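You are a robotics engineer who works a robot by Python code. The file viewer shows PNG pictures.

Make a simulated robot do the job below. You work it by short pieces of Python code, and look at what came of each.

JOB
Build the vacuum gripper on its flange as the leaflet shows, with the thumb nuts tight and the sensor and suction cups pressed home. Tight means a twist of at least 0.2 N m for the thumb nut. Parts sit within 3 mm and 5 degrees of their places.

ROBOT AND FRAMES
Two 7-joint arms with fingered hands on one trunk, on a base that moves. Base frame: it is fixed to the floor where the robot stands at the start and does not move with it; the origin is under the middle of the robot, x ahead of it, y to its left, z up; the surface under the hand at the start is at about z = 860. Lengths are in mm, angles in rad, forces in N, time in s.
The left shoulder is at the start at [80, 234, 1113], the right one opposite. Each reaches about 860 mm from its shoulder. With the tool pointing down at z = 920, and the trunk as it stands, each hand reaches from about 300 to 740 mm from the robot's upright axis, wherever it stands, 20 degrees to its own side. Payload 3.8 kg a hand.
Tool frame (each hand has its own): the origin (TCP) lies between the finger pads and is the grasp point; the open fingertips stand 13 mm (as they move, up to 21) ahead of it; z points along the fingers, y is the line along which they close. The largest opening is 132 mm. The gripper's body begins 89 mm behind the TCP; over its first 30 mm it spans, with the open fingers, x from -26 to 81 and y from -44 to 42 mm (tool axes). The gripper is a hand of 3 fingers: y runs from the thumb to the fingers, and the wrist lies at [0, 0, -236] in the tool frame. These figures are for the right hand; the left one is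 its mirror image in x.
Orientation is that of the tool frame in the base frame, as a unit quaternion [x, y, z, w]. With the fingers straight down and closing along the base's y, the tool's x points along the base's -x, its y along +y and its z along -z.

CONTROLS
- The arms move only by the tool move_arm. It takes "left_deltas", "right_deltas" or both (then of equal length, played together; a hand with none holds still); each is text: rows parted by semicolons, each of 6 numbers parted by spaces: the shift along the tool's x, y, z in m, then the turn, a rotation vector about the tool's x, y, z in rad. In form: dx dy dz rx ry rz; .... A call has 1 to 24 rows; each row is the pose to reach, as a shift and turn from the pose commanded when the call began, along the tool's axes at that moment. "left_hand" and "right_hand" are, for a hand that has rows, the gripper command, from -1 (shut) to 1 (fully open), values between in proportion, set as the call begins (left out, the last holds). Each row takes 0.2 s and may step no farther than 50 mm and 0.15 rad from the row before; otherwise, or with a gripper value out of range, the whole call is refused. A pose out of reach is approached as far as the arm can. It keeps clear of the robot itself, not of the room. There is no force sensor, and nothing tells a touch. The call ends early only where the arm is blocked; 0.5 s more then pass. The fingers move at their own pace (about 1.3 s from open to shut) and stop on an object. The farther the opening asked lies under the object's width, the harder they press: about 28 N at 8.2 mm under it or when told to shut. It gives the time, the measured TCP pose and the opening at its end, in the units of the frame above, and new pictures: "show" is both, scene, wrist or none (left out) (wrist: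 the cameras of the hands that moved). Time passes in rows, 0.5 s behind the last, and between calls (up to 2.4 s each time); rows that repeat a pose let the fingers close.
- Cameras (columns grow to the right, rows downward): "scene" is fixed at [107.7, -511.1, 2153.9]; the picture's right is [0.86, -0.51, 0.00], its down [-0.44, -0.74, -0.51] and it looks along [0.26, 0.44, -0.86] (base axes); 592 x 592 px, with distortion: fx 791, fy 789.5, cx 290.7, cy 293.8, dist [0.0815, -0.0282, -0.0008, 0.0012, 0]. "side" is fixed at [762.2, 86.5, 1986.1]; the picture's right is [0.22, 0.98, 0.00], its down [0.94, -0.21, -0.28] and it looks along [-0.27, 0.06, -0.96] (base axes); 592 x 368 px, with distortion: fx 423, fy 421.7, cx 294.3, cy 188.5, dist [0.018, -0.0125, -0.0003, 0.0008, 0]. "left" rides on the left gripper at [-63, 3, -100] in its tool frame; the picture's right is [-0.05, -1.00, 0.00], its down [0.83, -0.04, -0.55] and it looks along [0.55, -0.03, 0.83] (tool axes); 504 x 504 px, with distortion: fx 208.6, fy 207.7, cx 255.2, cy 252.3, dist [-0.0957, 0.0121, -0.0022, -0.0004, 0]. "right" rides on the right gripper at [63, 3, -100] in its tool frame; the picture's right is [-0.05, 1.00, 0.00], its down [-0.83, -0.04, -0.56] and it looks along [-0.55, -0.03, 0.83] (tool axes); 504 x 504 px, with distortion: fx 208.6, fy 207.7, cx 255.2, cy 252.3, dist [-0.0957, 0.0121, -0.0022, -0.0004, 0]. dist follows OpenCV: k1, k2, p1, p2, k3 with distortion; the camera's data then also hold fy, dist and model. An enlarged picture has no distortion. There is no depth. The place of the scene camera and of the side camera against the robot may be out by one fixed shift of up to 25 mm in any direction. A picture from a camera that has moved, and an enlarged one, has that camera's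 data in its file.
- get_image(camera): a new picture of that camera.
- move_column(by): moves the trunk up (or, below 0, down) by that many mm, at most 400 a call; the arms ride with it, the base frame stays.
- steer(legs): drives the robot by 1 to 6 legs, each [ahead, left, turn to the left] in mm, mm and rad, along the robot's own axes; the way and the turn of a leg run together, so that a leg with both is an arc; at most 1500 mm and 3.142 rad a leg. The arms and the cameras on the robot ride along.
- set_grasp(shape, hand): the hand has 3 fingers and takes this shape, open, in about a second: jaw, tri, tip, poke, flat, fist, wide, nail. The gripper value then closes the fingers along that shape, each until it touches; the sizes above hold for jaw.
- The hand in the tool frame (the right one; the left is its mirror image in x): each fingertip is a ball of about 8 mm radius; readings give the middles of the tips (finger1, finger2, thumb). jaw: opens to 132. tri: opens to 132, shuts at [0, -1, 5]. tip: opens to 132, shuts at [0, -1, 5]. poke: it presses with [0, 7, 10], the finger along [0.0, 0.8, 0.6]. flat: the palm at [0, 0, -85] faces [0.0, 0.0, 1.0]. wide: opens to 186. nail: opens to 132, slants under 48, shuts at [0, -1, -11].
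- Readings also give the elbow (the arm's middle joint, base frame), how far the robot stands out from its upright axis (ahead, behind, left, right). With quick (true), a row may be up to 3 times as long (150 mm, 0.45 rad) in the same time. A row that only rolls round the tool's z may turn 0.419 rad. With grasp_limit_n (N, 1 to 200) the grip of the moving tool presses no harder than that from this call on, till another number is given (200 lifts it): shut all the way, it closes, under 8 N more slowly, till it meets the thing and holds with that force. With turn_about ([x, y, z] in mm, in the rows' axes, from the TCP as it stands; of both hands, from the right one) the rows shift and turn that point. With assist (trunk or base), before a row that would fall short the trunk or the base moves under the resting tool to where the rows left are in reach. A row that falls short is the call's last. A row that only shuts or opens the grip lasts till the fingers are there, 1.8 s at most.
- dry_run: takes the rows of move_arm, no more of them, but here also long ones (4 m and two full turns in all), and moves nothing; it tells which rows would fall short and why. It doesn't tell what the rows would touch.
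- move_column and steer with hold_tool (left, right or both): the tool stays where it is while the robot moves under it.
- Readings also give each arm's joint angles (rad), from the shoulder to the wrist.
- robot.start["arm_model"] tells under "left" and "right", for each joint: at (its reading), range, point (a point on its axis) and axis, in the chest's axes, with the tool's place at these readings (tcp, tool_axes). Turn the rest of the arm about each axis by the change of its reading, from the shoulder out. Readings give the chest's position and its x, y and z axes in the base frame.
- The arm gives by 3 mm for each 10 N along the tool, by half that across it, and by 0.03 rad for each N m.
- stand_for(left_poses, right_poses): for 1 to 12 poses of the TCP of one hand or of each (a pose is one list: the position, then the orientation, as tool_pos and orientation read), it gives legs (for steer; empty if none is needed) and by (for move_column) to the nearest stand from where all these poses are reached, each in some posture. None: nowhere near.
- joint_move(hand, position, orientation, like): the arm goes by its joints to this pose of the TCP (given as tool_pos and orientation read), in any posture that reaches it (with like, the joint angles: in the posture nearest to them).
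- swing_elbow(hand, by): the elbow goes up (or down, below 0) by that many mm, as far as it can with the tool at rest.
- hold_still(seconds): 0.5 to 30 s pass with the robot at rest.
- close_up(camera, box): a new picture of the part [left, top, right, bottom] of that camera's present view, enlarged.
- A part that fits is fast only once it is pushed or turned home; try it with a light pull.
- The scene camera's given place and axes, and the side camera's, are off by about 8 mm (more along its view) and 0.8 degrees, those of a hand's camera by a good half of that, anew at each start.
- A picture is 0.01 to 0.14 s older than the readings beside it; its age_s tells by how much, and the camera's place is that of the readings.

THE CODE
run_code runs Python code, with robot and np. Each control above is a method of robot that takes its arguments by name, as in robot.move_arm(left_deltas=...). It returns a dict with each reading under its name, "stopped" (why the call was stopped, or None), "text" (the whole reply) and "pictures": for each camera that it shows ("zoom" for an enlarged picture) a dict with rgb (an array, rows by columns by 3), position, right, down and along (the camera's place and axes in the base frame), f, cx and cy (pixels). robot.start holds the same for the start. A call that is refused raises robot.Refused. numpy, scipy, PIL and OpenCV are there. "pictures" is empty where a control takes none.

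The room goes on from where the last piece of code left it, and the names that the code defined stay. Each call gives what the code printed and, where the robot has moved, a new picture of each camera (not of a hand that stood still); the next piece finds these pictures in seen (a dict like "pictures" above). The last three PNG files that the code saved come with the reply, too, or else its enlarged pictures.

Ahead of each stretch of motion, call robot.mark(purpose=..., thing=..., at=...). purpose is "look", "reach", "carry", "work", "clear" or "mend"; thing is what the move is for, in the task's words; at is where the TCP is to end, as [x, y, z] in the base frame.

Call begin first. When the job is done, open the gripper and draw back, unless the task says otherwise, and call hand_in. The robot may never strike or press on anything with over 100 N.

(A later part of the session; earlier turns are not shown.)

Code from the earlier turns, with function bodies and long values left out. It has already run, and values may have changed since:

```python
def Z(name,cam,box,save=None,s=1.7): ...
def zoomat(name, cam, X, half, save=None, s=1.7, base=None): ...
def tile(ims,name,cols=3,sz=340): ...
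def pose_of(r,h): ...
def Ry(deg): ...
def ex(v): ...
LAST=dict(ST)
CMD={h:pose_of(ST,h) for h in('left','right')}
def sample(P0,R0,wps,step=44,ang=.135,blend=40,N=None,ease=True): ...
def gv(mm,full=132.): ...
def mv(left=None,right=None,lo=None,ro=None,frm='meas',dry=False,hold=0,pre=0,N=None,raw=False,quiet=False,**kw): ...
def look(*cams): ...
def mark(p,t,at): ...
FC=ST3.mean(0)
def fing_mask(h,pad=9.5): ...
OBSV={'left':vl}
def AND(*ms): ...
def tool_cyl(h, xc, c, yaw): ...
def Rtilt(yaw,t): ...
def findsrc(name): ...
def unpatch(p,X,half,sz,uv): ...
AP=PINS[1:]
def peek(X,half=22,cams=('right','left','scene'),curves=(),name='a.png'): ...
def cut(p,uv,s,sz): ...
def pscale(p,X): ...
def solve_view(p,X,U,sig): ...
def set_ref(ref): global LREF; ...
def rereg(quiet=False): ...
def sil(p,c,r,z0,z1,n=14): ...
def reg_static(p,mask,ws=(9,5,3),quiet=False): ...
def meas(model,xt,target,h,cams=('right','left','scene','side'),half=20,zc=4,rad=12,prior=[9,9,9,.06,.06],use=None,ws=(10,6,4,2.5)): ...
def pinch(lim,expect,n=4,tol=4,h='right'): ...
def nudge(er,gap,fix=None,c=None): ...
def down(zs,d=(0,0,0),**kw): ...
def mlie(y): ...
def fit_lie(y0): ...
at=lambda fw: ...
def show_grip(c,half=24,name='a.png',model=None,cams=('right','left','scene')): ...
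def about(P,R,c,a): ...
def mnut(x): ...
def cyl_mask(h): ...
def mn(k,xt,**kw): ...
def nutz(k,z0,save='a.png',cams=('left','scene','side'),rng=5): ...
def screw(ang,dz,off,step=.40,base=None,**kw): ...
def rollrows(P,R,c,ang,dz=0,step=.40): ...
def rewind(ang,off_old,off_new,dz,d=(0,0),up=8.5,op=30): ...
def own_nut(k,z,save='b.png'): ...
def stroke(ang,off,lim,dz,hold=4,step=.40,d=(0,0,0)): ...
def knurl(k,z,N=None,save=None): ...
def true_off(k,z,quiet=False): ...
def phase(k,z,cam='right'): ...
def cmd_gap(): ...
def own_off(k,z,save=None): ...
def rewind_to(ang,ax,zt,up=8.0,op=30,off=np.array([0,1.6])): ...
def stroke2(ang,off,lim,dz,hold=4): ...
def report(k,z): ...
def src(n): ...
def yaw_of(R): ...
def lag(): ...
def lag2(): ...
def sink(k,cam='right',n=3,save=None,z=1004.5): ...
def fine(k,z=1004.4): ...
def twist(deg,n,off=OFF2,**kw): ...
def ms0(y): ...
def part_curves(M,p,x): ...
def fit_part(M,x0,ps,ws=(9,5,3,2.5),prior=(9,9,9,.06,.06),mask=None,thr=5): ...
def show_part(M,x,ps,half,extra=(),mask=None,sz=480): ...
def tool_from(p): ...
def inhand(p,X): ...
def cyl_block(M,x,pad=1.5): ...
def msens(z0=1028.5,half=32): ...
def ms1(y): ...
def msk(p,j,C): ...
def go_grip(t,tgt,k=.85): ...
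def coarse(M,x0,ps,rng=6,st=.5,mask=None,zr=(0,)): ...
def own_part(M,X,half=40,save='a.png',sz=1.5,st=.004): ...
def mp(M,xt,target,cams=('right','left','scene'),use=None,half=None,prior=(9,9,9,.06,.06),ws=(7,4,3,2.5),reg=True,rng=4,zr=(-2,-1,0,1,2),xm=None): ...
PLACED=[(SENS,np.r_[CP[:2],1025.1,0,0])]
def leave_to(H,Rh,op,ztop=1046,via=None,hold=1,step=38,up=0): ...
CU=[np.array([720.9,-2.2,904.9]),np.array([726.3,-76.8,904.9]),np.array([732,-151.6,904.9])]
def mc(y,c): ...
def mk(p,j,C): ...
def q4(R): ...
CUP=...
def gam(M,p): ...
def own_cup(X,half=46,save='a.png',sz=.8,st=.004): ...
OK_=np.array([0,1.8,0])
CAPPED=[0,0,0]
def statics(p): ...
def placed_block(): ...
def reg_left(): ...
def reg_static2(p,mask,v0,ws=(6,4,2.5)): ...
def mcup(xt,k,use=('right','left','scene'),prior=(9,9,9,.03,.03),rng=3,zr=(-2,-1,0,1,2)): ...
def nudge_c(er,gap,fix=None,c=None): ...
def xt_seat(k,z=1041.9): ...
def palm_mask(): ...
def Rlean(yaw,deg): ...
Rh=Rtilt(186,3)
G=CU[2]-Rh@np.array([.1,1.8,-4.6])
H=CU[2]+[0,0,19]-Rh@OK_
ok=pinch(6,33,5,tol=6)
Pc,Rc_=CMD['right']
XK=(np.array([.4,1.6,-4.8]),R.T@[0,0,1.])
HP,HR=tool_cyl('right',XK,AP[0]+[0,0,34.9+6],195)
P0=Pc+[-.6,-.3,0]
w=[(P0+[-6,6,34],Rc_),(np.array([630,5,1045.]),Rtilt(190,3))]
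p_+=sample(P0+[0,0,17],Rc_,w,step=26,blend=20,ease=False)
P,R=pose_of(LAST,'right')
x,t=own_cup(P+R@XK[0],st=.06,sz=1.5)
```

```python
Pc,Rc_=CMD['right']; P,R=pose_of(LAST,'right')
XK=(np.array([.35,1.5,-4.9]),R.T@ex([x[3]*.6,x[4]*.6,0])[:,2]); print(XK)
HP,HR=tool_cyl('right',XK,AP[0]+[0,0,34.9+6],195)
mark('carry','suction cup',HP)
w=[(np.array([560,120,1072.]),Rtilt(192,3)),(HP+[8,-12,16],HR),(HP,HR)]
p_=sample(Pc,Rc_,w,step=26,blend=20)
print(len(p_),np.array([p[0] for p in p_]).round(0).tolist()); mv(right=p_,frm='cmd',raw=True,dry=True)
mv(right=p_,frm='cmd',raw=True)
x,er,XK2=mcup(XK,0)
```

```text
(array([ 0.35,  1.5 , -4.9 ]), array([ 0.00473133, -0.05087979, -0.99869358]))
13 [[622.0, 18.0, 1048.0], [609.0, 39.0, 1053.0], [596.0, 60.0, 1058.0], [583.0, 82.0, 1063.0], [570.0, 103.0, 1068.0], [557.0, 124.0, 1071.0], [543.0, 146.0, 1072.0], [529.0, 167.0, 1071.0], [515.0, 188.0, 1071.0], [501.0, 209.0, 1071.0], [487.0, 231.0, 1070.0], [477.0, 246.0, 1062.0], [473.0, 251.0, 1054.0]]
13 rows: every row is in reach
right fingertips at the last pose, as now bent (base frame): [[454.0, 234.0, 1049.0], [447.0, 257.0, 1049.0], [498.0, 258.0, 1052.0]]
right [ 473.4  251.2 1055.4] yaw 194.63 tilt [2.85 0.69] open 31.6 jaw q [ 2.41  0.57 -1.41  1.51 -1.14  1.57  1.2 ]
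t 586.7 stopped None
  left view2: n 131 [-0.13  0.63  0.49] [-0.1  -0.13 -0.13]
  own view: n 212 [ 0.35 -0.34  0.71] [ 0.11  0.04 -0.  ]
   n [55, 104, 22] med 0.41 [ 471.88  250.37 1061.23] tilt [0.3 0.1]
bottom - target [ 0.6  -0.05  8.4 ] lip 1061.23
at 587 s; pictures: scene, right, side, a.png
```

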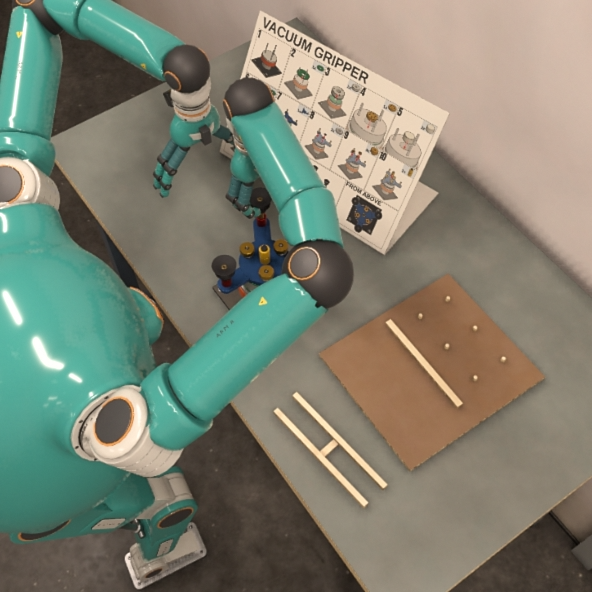

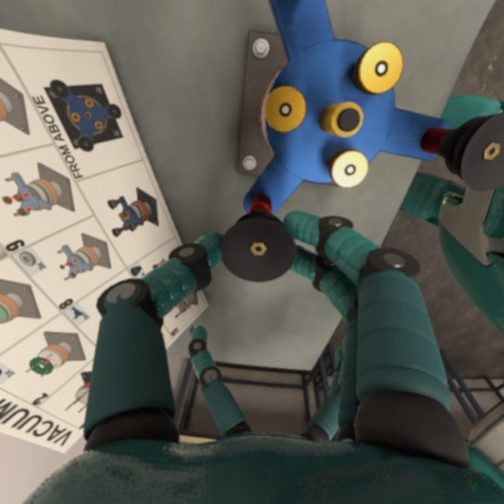

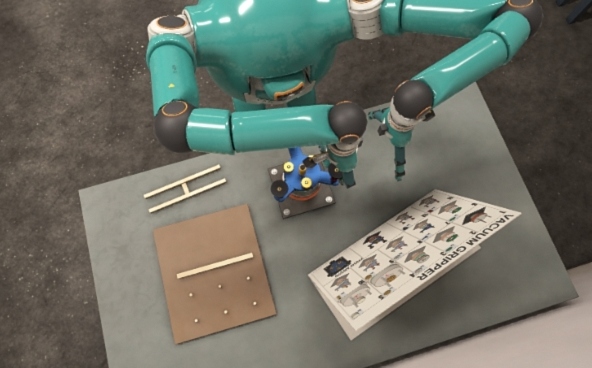

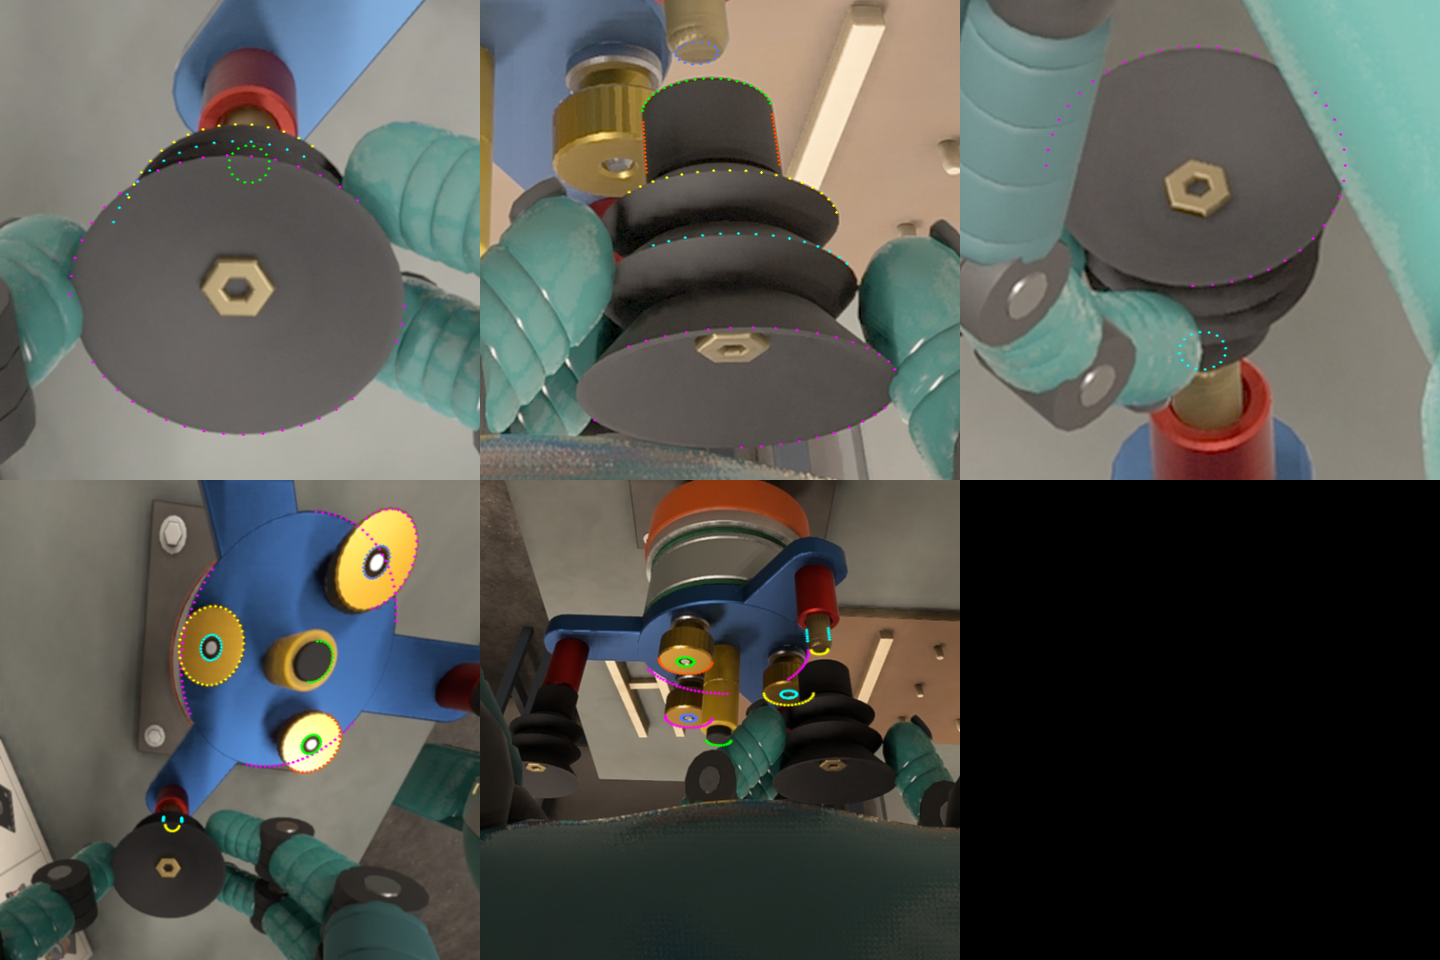

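```python
P,R=pose_of(LAST,'right')
mark('carry','suction cup',P+[-.5,0,-19.5])
down([4,7,9.5,12.5,16,19.2],d=(-.55,.05,0)); print(cmd_gap())
x,er,XK3=mcup(XK2,0,rng=1.8)
```

```text
right [ 472.8  250.7 1036.5] yaw 194.79 tilt [2.85 0.7 ] open 30.3 jaw q [ 2.39  0.57 -1.43  1.54 -1.17  1.53  1.22]
t 588.4 stopped None
  tips [[12.5, 21.7, 4.9], [-11.1, 22.9, 4.7], [-0.6, -22.3, 4.0]]
[ 0.08390072  0.73164937 -0.59228695]
  left view2: n 72 [ 0.16  0.08 -0.06] [-0.09 -0.08 -0.09]
  own view: n 213 [ 0.94 -0.02 -0.11] [ 0.1  -0.08 -0.14]
   n [38, 106, 23] med 0.43 [ 472.16  250.25 1041.88] tilt [ 0.7 -0.1]
bottom - target [  1.03   0.12 -10.96] lip 1041.88
at 588 s; pictures: scene, right, side, a.png
```

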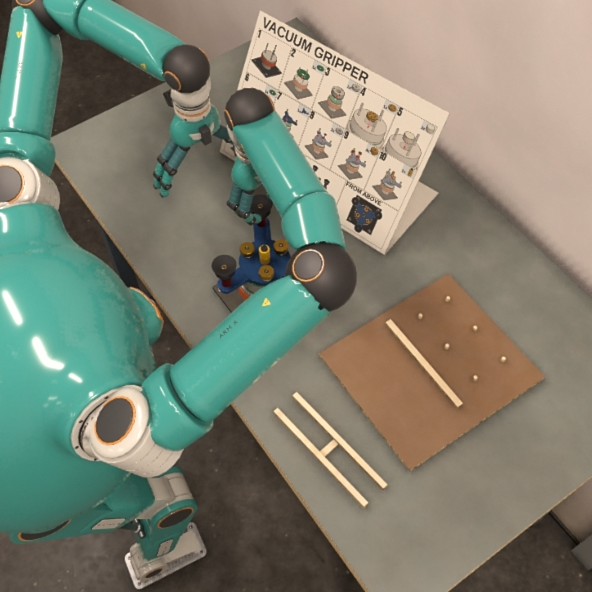

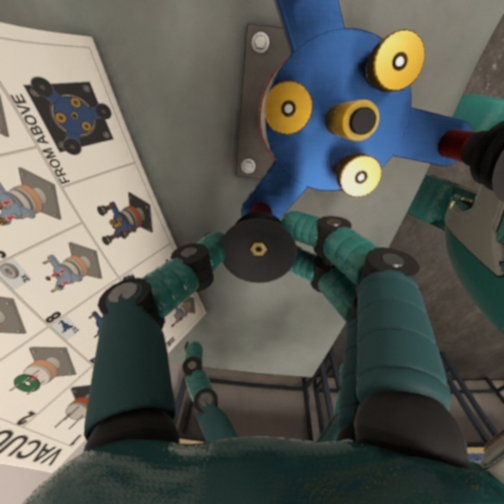

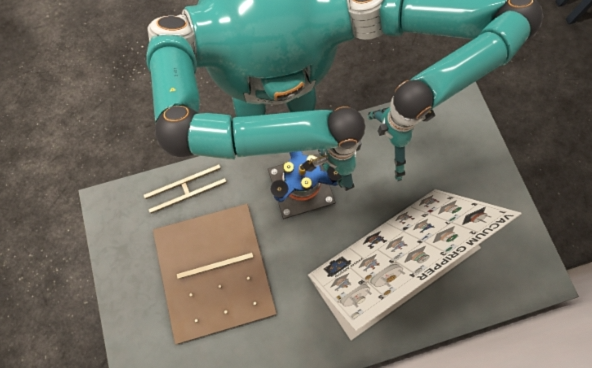

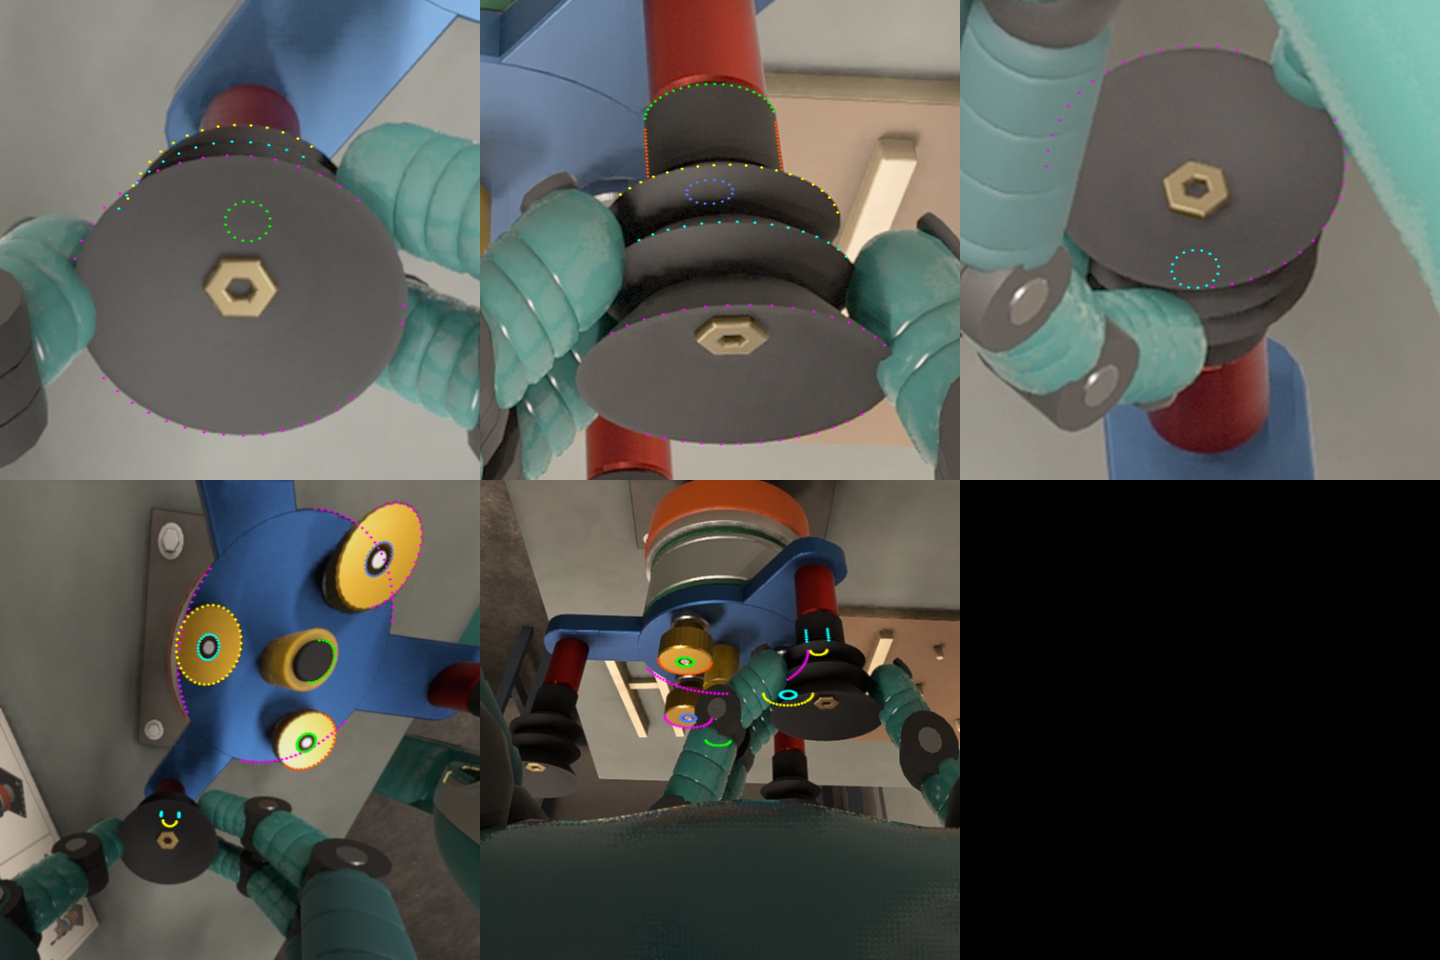

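```python
CAPPED[0]=1
P,R=pose_of(LAST,'right')
mark('work','suction cup',P+[0,0,-3])
down([0,0,3,6,8.5],d=(-.5,-.4,0),grasp_limit_n=18); print(cmd_gap())
x,er,XK4=mcup(xt_seat(0),0,rng=1.8,zr=(-1,-.5,0,.5,1))
```

```text
right [ 473.4  251.1 1033. ] yaw 194.79 tilt [2.83 0.86] open 27.8 jaw q [ 2.38  0.57 -1.43  1.55 -1.17  1.52  1.23]
t 589.6 stopped None
  tips [[12.0, 19.5, 4.4], [-11.2, 19.3, 3.9], [0.5, -21.4, 2.0]]
[-1.07982427  0.07957695 -6.27137153]
  left view2: n 68 [ 0.18 -0.19  0.12] [-0.05 -0.01 -0.06]
  own view: n 214 [ 0.08  0.25 -0.13] [ 0.13 -0.08  0.  ]
   n [33, 95, 24] med 0.43 [ 471.78  250.54 1041.52] tilt [ 0.4 -0.2]
bottom - target [  0.67   0.2  -11.32] lip 1041.52
at 590 s; pictures: scene, side, a.png
```

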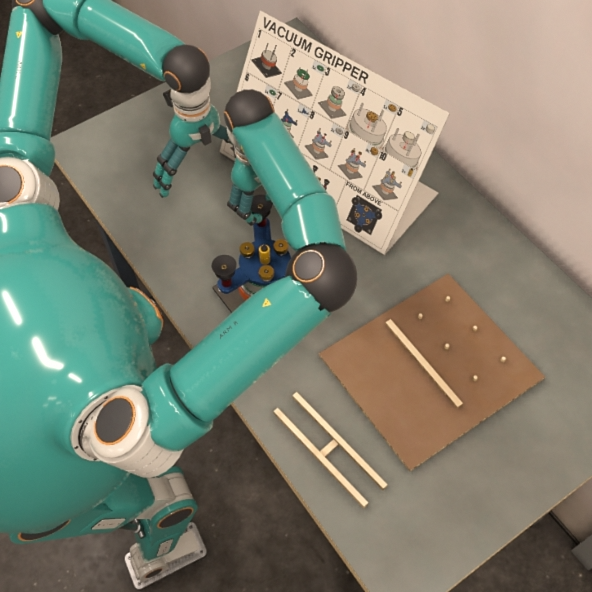

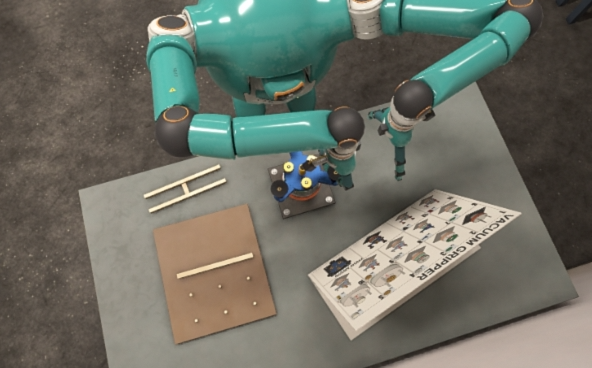

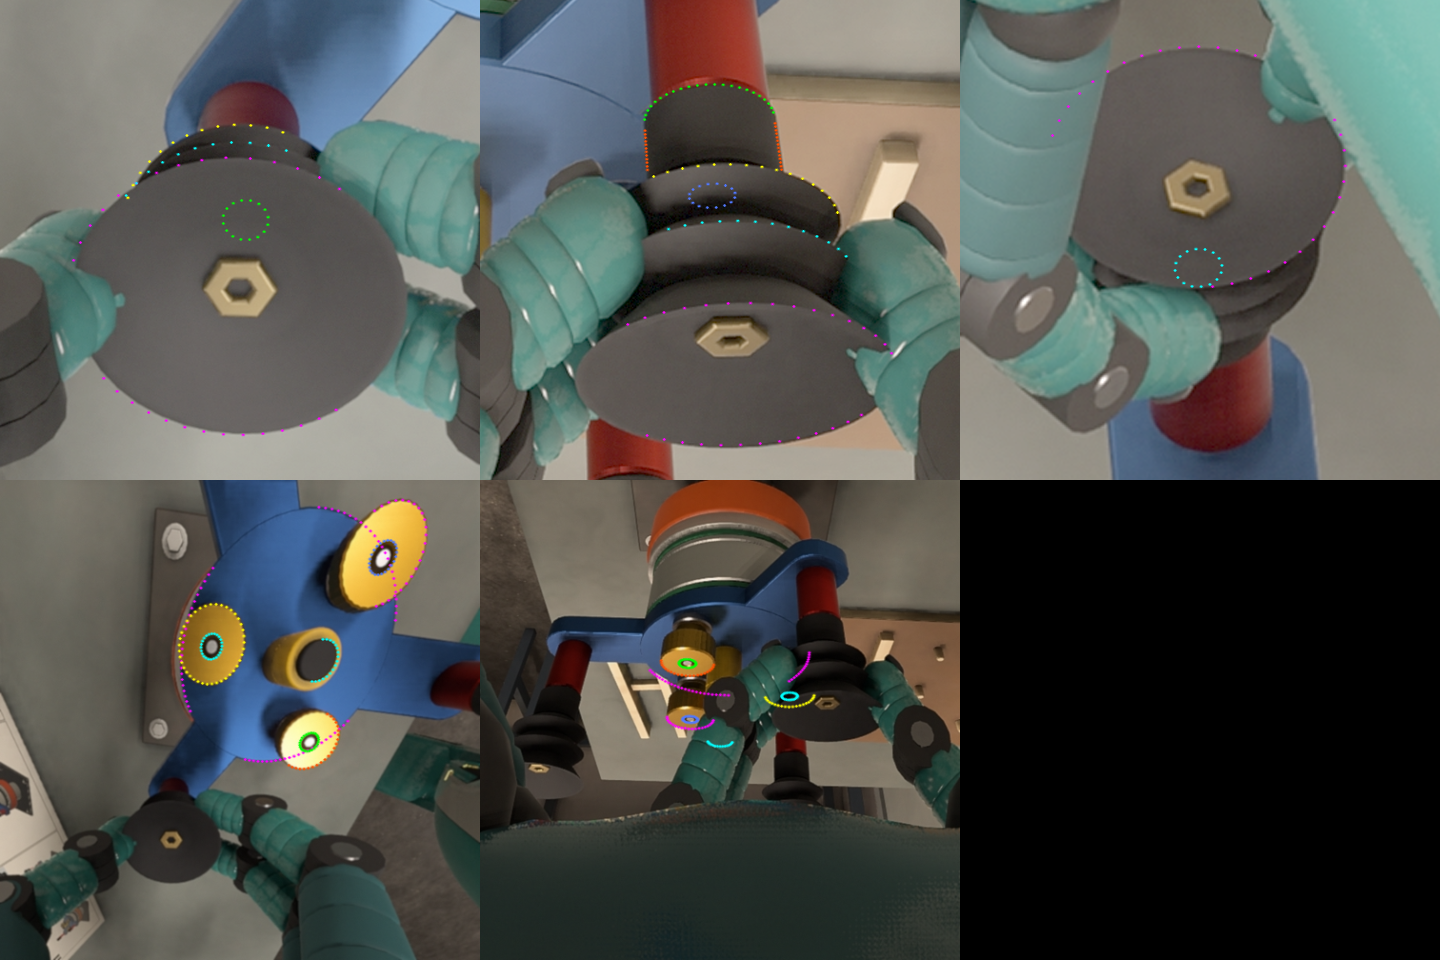

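```python
P,R=pose_of(LAST,'right')
mark('work','suction cup',P+[0,0,1.5])
down([-5.5,-8.3,-10],d=(.4,0,0),grasp_limit_n=8); print(cmd_gap())
x,er,XK4=mcup(xt_seat(0),0,rng=1.8,zr=(-1,-.5,0,.5,1,2,3))
```

```text
right [ 472.3  252.  1035.3] yaw 194.80 tilt [2.78 0.61] open 26.6 jaw q [ 2.39  0.57 -1.43  1.54 -1.17  1.53  1.23]
t 590.7 stopped None
  tips [[13.0, 20.1, 6.1], [-11.5, 19.4, 5.5], [0.2, -21.0, 4.2]]
[-0.0787093  -0.93491666  2.26491233]
  left view2: n 69 [ 0.21 -0.23  0.11] [ 0.   -0.03  0.02]
  own view: n 214 [-0.28  0.68 -0.15] [ 0.17  0.02 -0.09]
   n [36, 103, 22] med 0.47 [ 471.64  250.62 1041.95] tilt [ 0.2 -0.3]
bottom - target [  0.59   0.15 -10.89] lip 1041.95
at 591 s; pictures: scene, side, a.png
```

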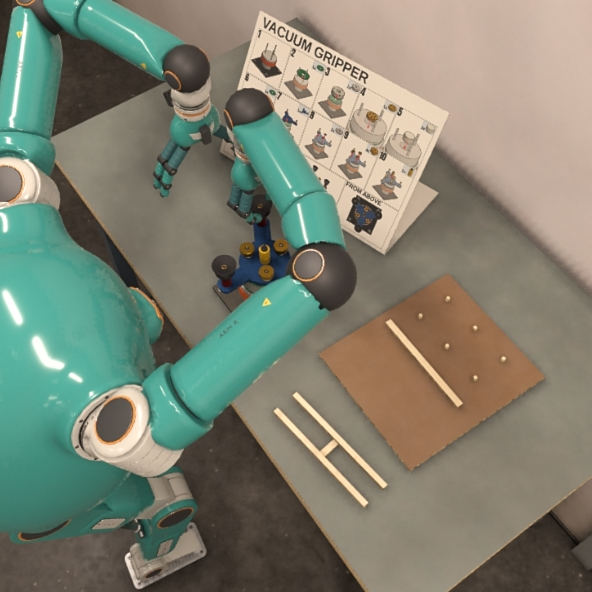

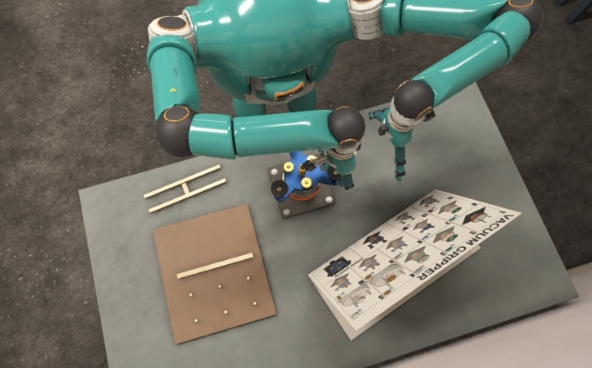

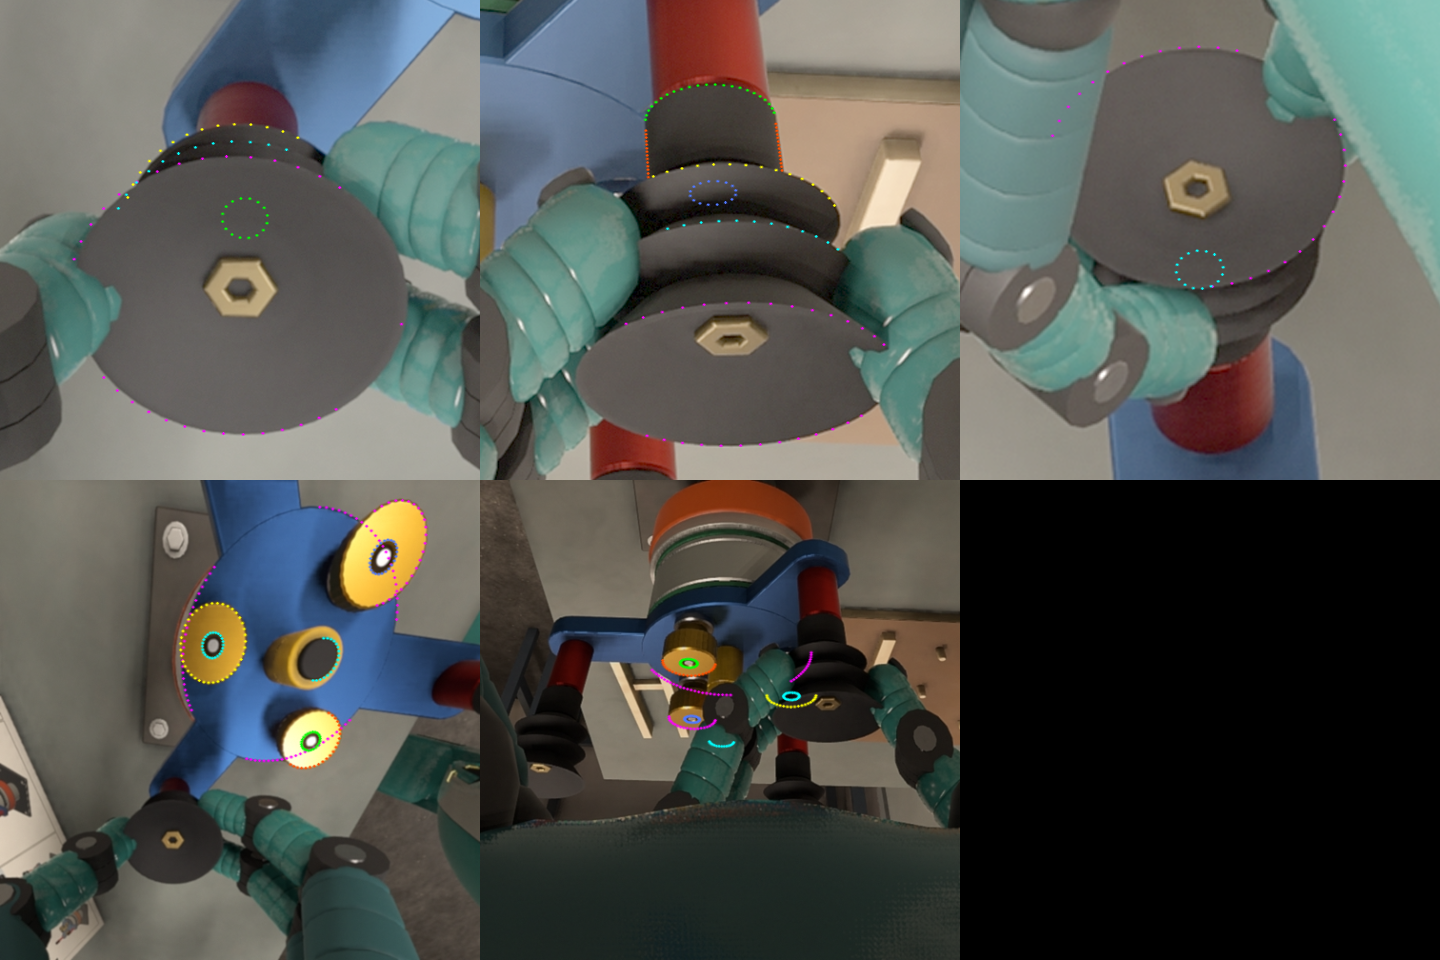

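```python
PLACED.append((CUP,np.r_[AP[0][:2],1041.9,0,0]))
Pc,Rc_=CMD['right']; P0=Pc+[0,0,-2]
E=np.array([455,200,1125.])
mark('clear','suction cup',E)
p_=[(P0,Rc_)]*3+[(P0+[0,0,7],Rc_),(P0+[0,0,22],Rc_),(P0+[0,0,45],Rc_),(np.array([466,232,1108.]),Rtilt(192,1)),(E,Ry(190))]
mv(right=p_,frm='cmd',raw=True,ro=gv(70))
print(src('zoomat'),src('tile'),src('look'),src('reg_left'),src('reg_static'))
```

```text
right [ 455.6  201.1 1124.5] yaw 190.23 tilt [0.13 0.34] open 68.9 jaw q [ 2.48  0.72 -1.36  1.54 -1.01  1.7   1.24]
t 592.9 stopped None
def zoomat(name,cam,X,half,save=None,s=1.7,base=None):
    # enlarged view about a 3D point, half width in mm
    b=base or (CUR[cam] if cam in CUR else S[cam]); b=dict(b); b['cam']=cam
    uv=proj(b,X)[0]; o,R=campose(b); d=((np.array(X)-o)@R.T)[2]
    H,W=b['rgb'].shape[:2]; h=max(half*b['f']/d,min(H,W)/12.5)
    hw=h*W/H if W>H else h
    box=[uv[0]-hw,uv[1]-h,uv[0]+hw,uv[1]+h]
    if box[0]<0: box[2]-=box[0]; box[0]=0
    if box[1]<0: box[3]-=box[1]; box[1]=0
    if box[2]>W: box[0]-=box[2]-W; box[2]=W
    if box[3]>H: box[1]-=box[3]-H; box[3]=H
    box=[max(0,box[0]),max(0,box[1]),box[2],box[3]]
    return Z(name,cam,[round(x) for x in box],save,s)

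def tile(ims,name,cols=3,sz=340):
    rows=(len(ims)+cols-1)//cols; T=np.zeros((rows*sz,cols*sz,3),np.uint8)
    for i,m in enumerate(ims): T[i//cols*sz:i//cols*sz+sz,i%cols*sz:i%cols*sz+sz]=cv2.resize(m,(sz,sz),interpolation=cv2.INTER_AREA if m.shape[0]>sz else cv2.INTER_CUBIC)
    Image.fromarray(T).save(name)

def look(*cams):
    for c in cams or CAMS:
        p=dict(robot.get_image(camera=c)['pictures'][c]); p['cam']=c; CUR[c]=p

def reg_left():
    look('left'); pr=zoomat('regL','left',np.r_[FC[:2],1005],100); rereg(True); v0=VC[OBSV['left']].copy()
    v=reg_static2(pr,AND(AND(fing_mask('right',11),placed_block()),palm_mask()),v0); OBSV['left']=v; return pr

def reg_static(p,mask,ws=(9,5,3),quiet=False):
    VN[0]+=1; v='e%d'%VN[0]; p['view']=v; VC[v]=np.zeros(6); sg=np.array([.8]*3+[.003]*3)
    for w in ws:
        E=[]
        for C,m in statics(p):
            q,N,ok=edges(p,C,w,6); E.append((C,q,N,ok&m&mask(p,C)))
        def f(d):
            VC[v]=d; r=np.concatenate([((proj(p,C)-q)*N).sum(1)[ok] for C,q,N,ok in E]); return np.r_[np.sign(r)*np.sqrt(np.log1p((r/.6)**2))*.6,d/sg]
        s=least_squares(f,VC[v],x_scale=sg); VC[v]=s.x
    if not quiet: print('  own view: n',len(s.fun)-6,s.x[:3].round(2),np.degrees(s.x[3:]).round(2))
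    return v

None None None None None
at 593 s; pictures: scene, right, side
```

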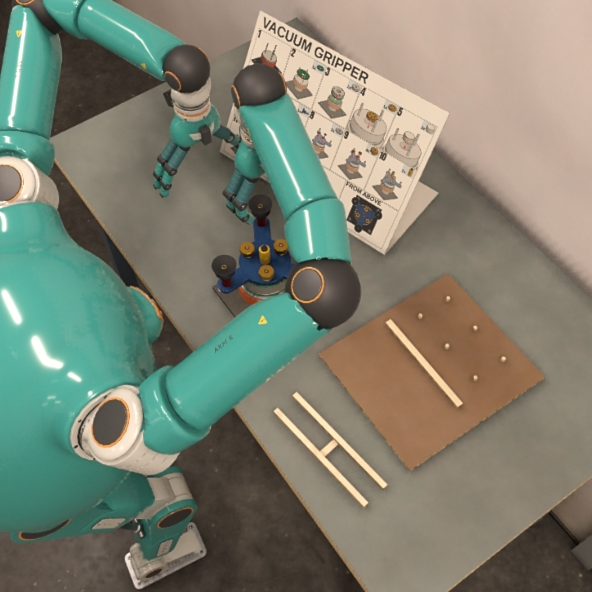

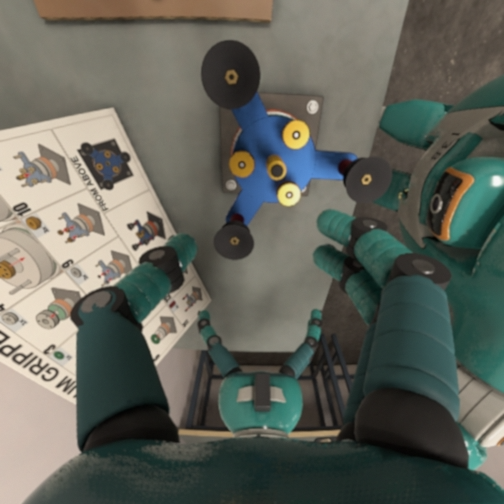

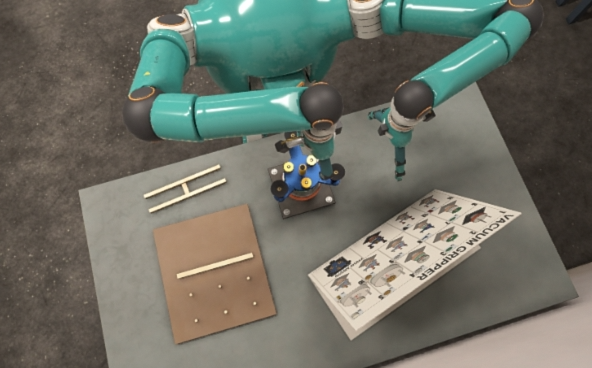

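```python
look('right','scene','side','left')
pl=reg_left()
pr=zoomat('regR','right',np.r_[FC[:2],1010],125); OBSV['right']=reg_static(pr,AND(fing_mask('right',11),placed_block()))
fm0=AND(fing_mask('right',11),palm_mask())
for k in range(3):
    c=np.r_[AP[k][:2],1041.9]
    ps=[gam(CUP,zoomat('m'+kk,kk,c-[0,0,18],42)) for kk in('right','left','scene')]
    for q in ps: q['view']=OBSV.get(q['cam'])
    def fm(p,C):
        z=C[:,2].mean()-c[2]; ok=fm0(p,C)
        if (p['cam']!='left' or k==2) and z<-5: ok=ok&False
        return ok
    x=fit_part(CUP,np.r_[c,0,0],ps,ws=(6,4,3,2.5),prior=(9,9,9,.03,.03),mask=fm,thr=3); print(k,(x[:3]-c).round(2))
a=zoomat('f1','left',np.r_[FC[:2],985],105); b=zoomat('f2','scene',np.r_[FC[:2],980],115)
d=Z('f3','scene',[285,150,395,260]); e=zoomat('f4','right',np.r_[FC[:2],1010],125)
tile([a['rgb'],b['rgb'],d['rgb'],e['rgb']],'a.png',2,700)
```

```text
left view2: n 87 [ 0.27 -0.23 -0.35] [-0.04 -0.09 -0.05]
  own view: n 161 [ 0.07 -0.36 -0.71] [-0.02 -0.07 -0.06]
   n [37, 140, 48] med 0.56 [ 471.72  250.65 1042.02] tilt [ 0.1 -0.3]
0 [0.51 0.07 0.12]
   n [42, 103, 48] med 0.35 [ 358.52  170.53 1041.9 ] tilt [-0.1  0.1]
1 [ 0.22  0.14 -0.  ]
   n [48, 0, 12] med 0.18 [ 484.59  112.9  1041.3 ] tilt [-0.6  1.5]
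2 [ 0.07 -0.08 -0.6 ]
at 593 s; pictures: a.png
```

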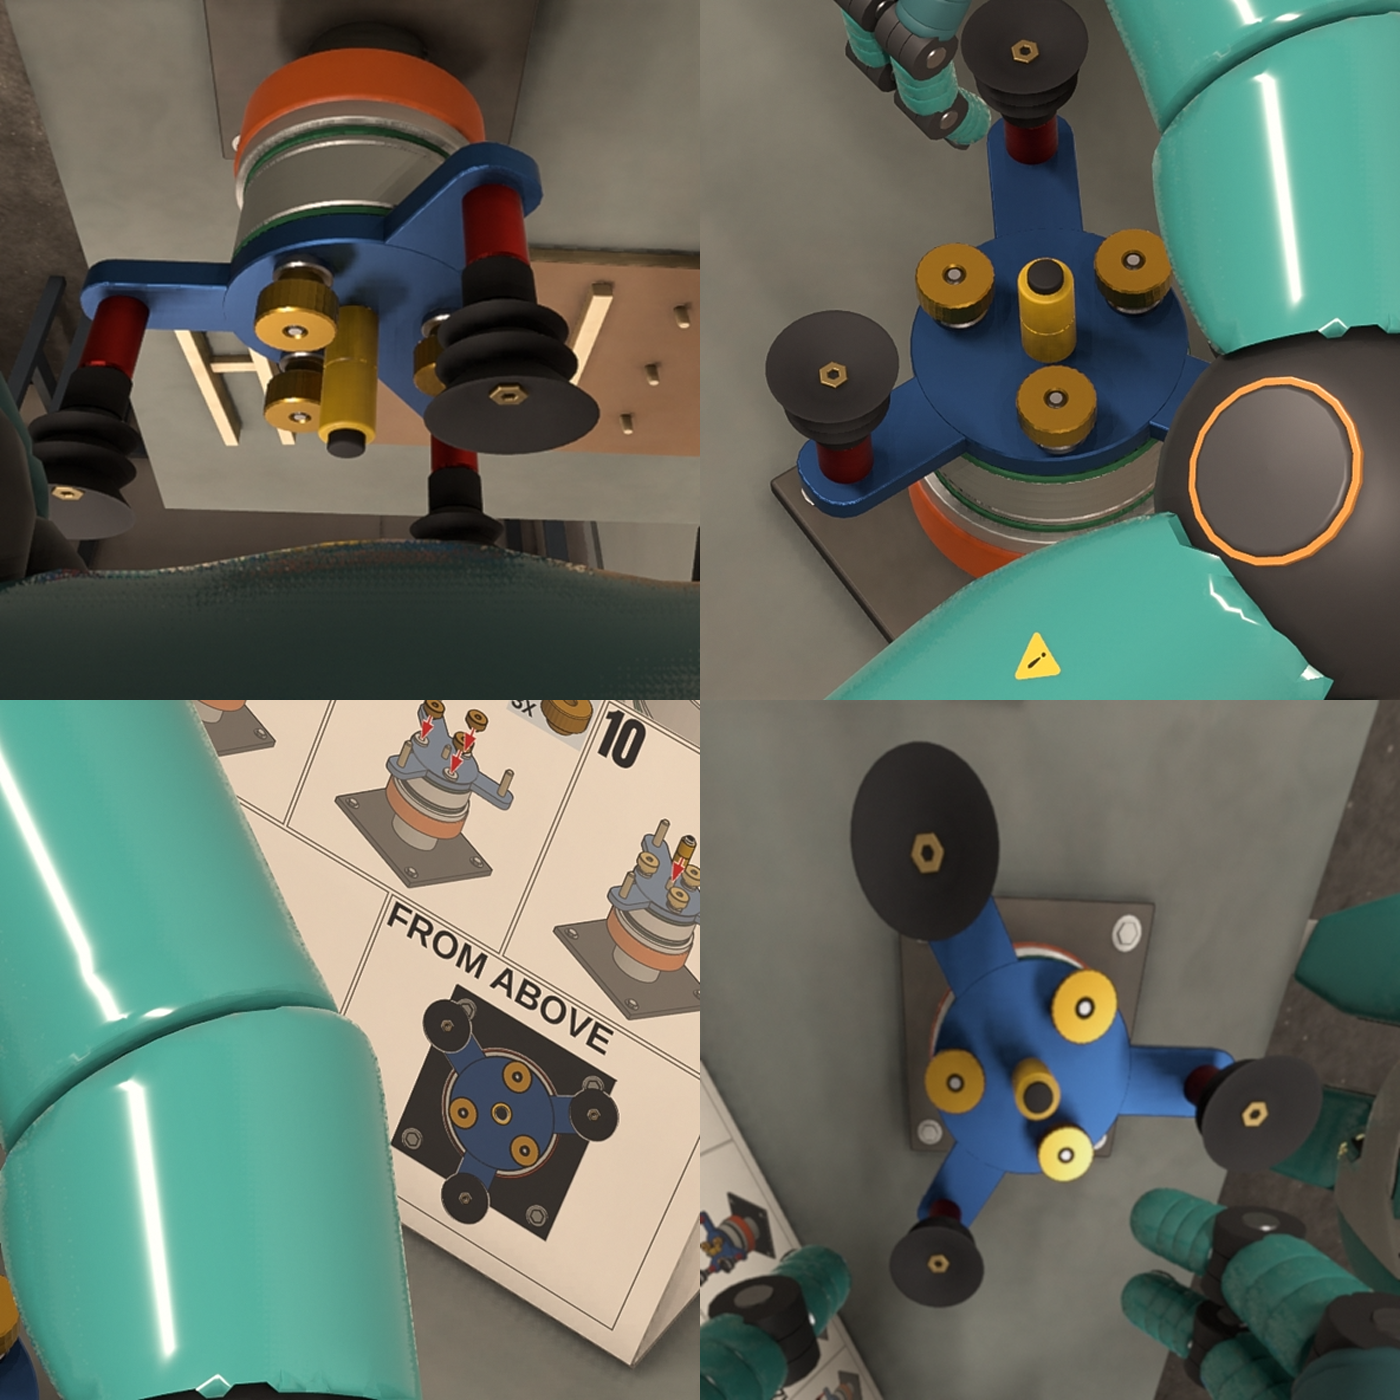

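```python
PL,RL=CMD['left']; Pc,Rc_=CMD['right']
ER=np.array([420,-90,1120.]); EL=PL+[-20,35,70]
mark('clear','vacuum gripper',ER)
mv(left=[(EL,RL)],right=[(ER,Ry(186))],frm='cmd',dry=True)
mv(left=[(EL,RL)],right=[(ER,Ry(186))],frm='cmd',ro=1)
look('scene','side','left','right')
b=zoomat('f2','scene',np.r_[FC[:2],975],125); d=Z('f3','scene',[215,5,455,260]); e=zoomat('f4','side',np.r_[FC[:2],985],125); a=zoomat('f1','left',np.r_[FC[:2],985],125)
tile([a['rgb'],b['rgb'],d['rgb'],e['rgb']],'a.png',2,700)
```

```text
8 rows: every row is in reach
left fingertips at the last pose, as now bent (base frame): [[321.0, 429.0, 1092.0], [323.0, 405.0, 1092.0], [489.0, 432.0, 1092.0]]
right fingertips at the last pose, as now bent (base frame): [[380.0, -107.0, 1115.0], [377.0, -83.0, 1115.0], [465.0, -86.0, 1116.0]]
left [ 405.   424.3 1090.4] yaw 184.94 tilt [-0.49 -0.02] open 150.2 wide q [ 2.3   1.6  -1.3   2.12 -0.99  1.78  1.18]
right [ 421.7  -90.  1119.3] yaw 186.16 tilt [0.06 0.41] open 130.5 jaw q [ 2.32  1.58 -1.28  2.01 -0.99  1.85  0.94]
t 595.0 stopped None
at 595 s; pictures: scene, right, left, side, a.png
```

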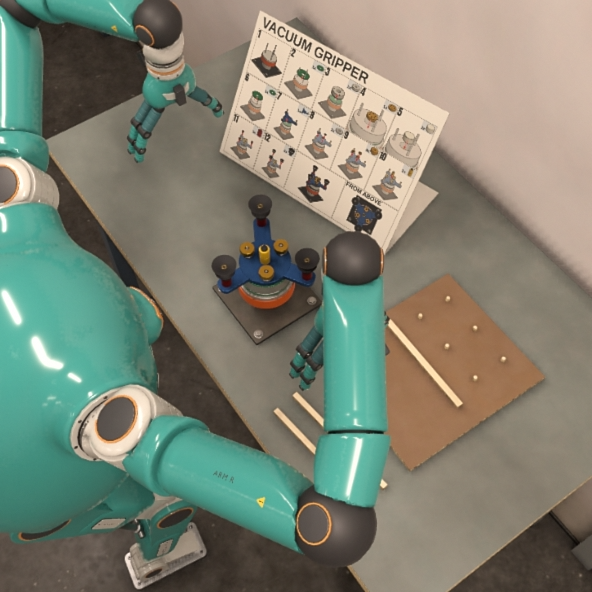

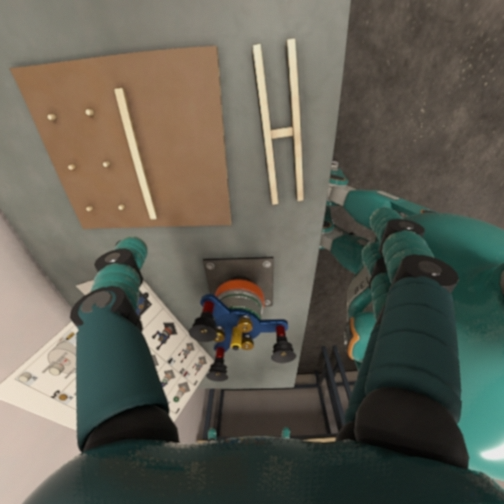

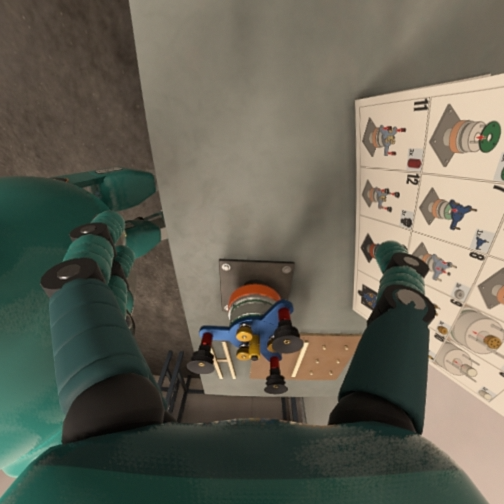

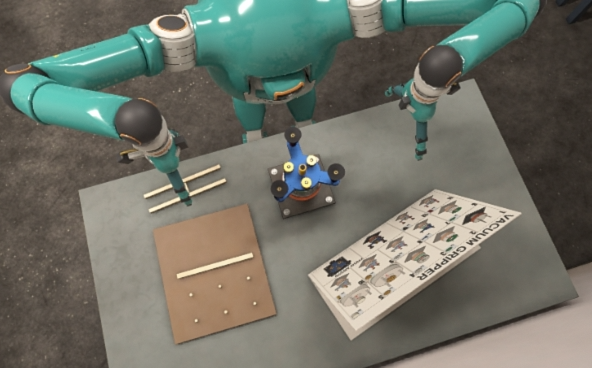

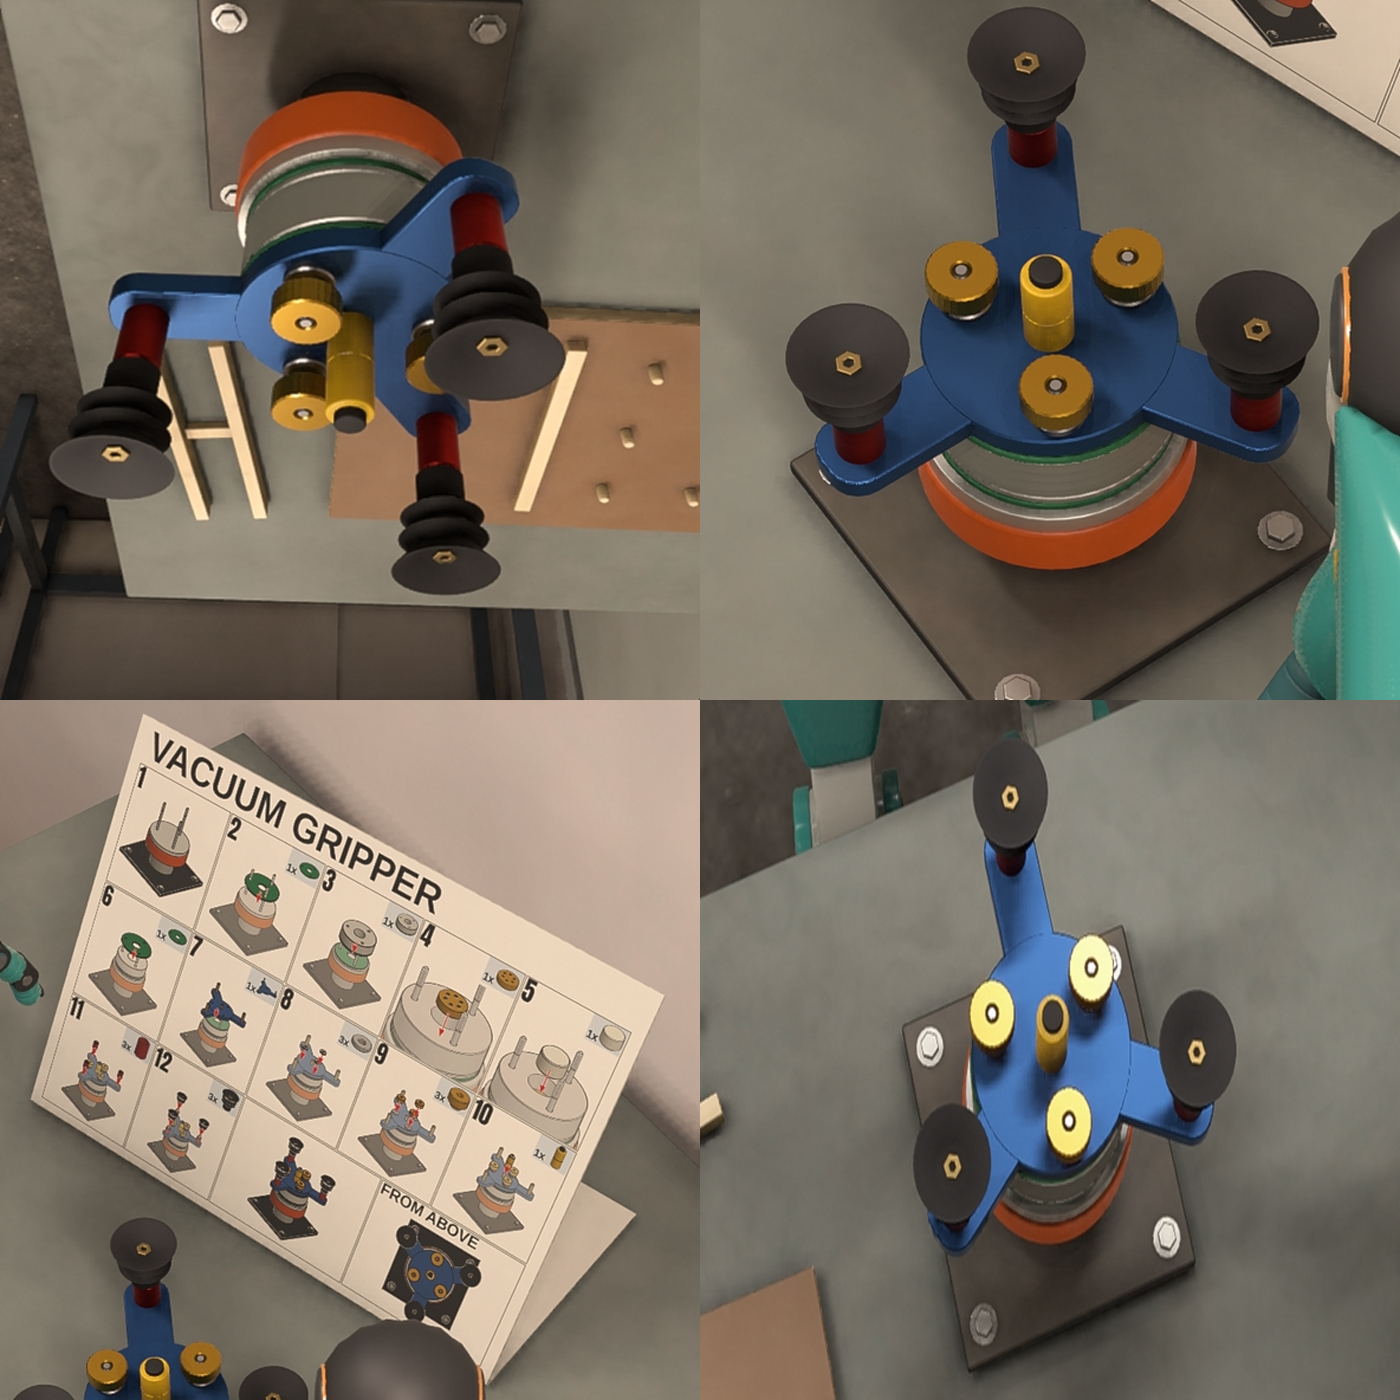

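Request:
hand_in()

```text
Handed in.
```

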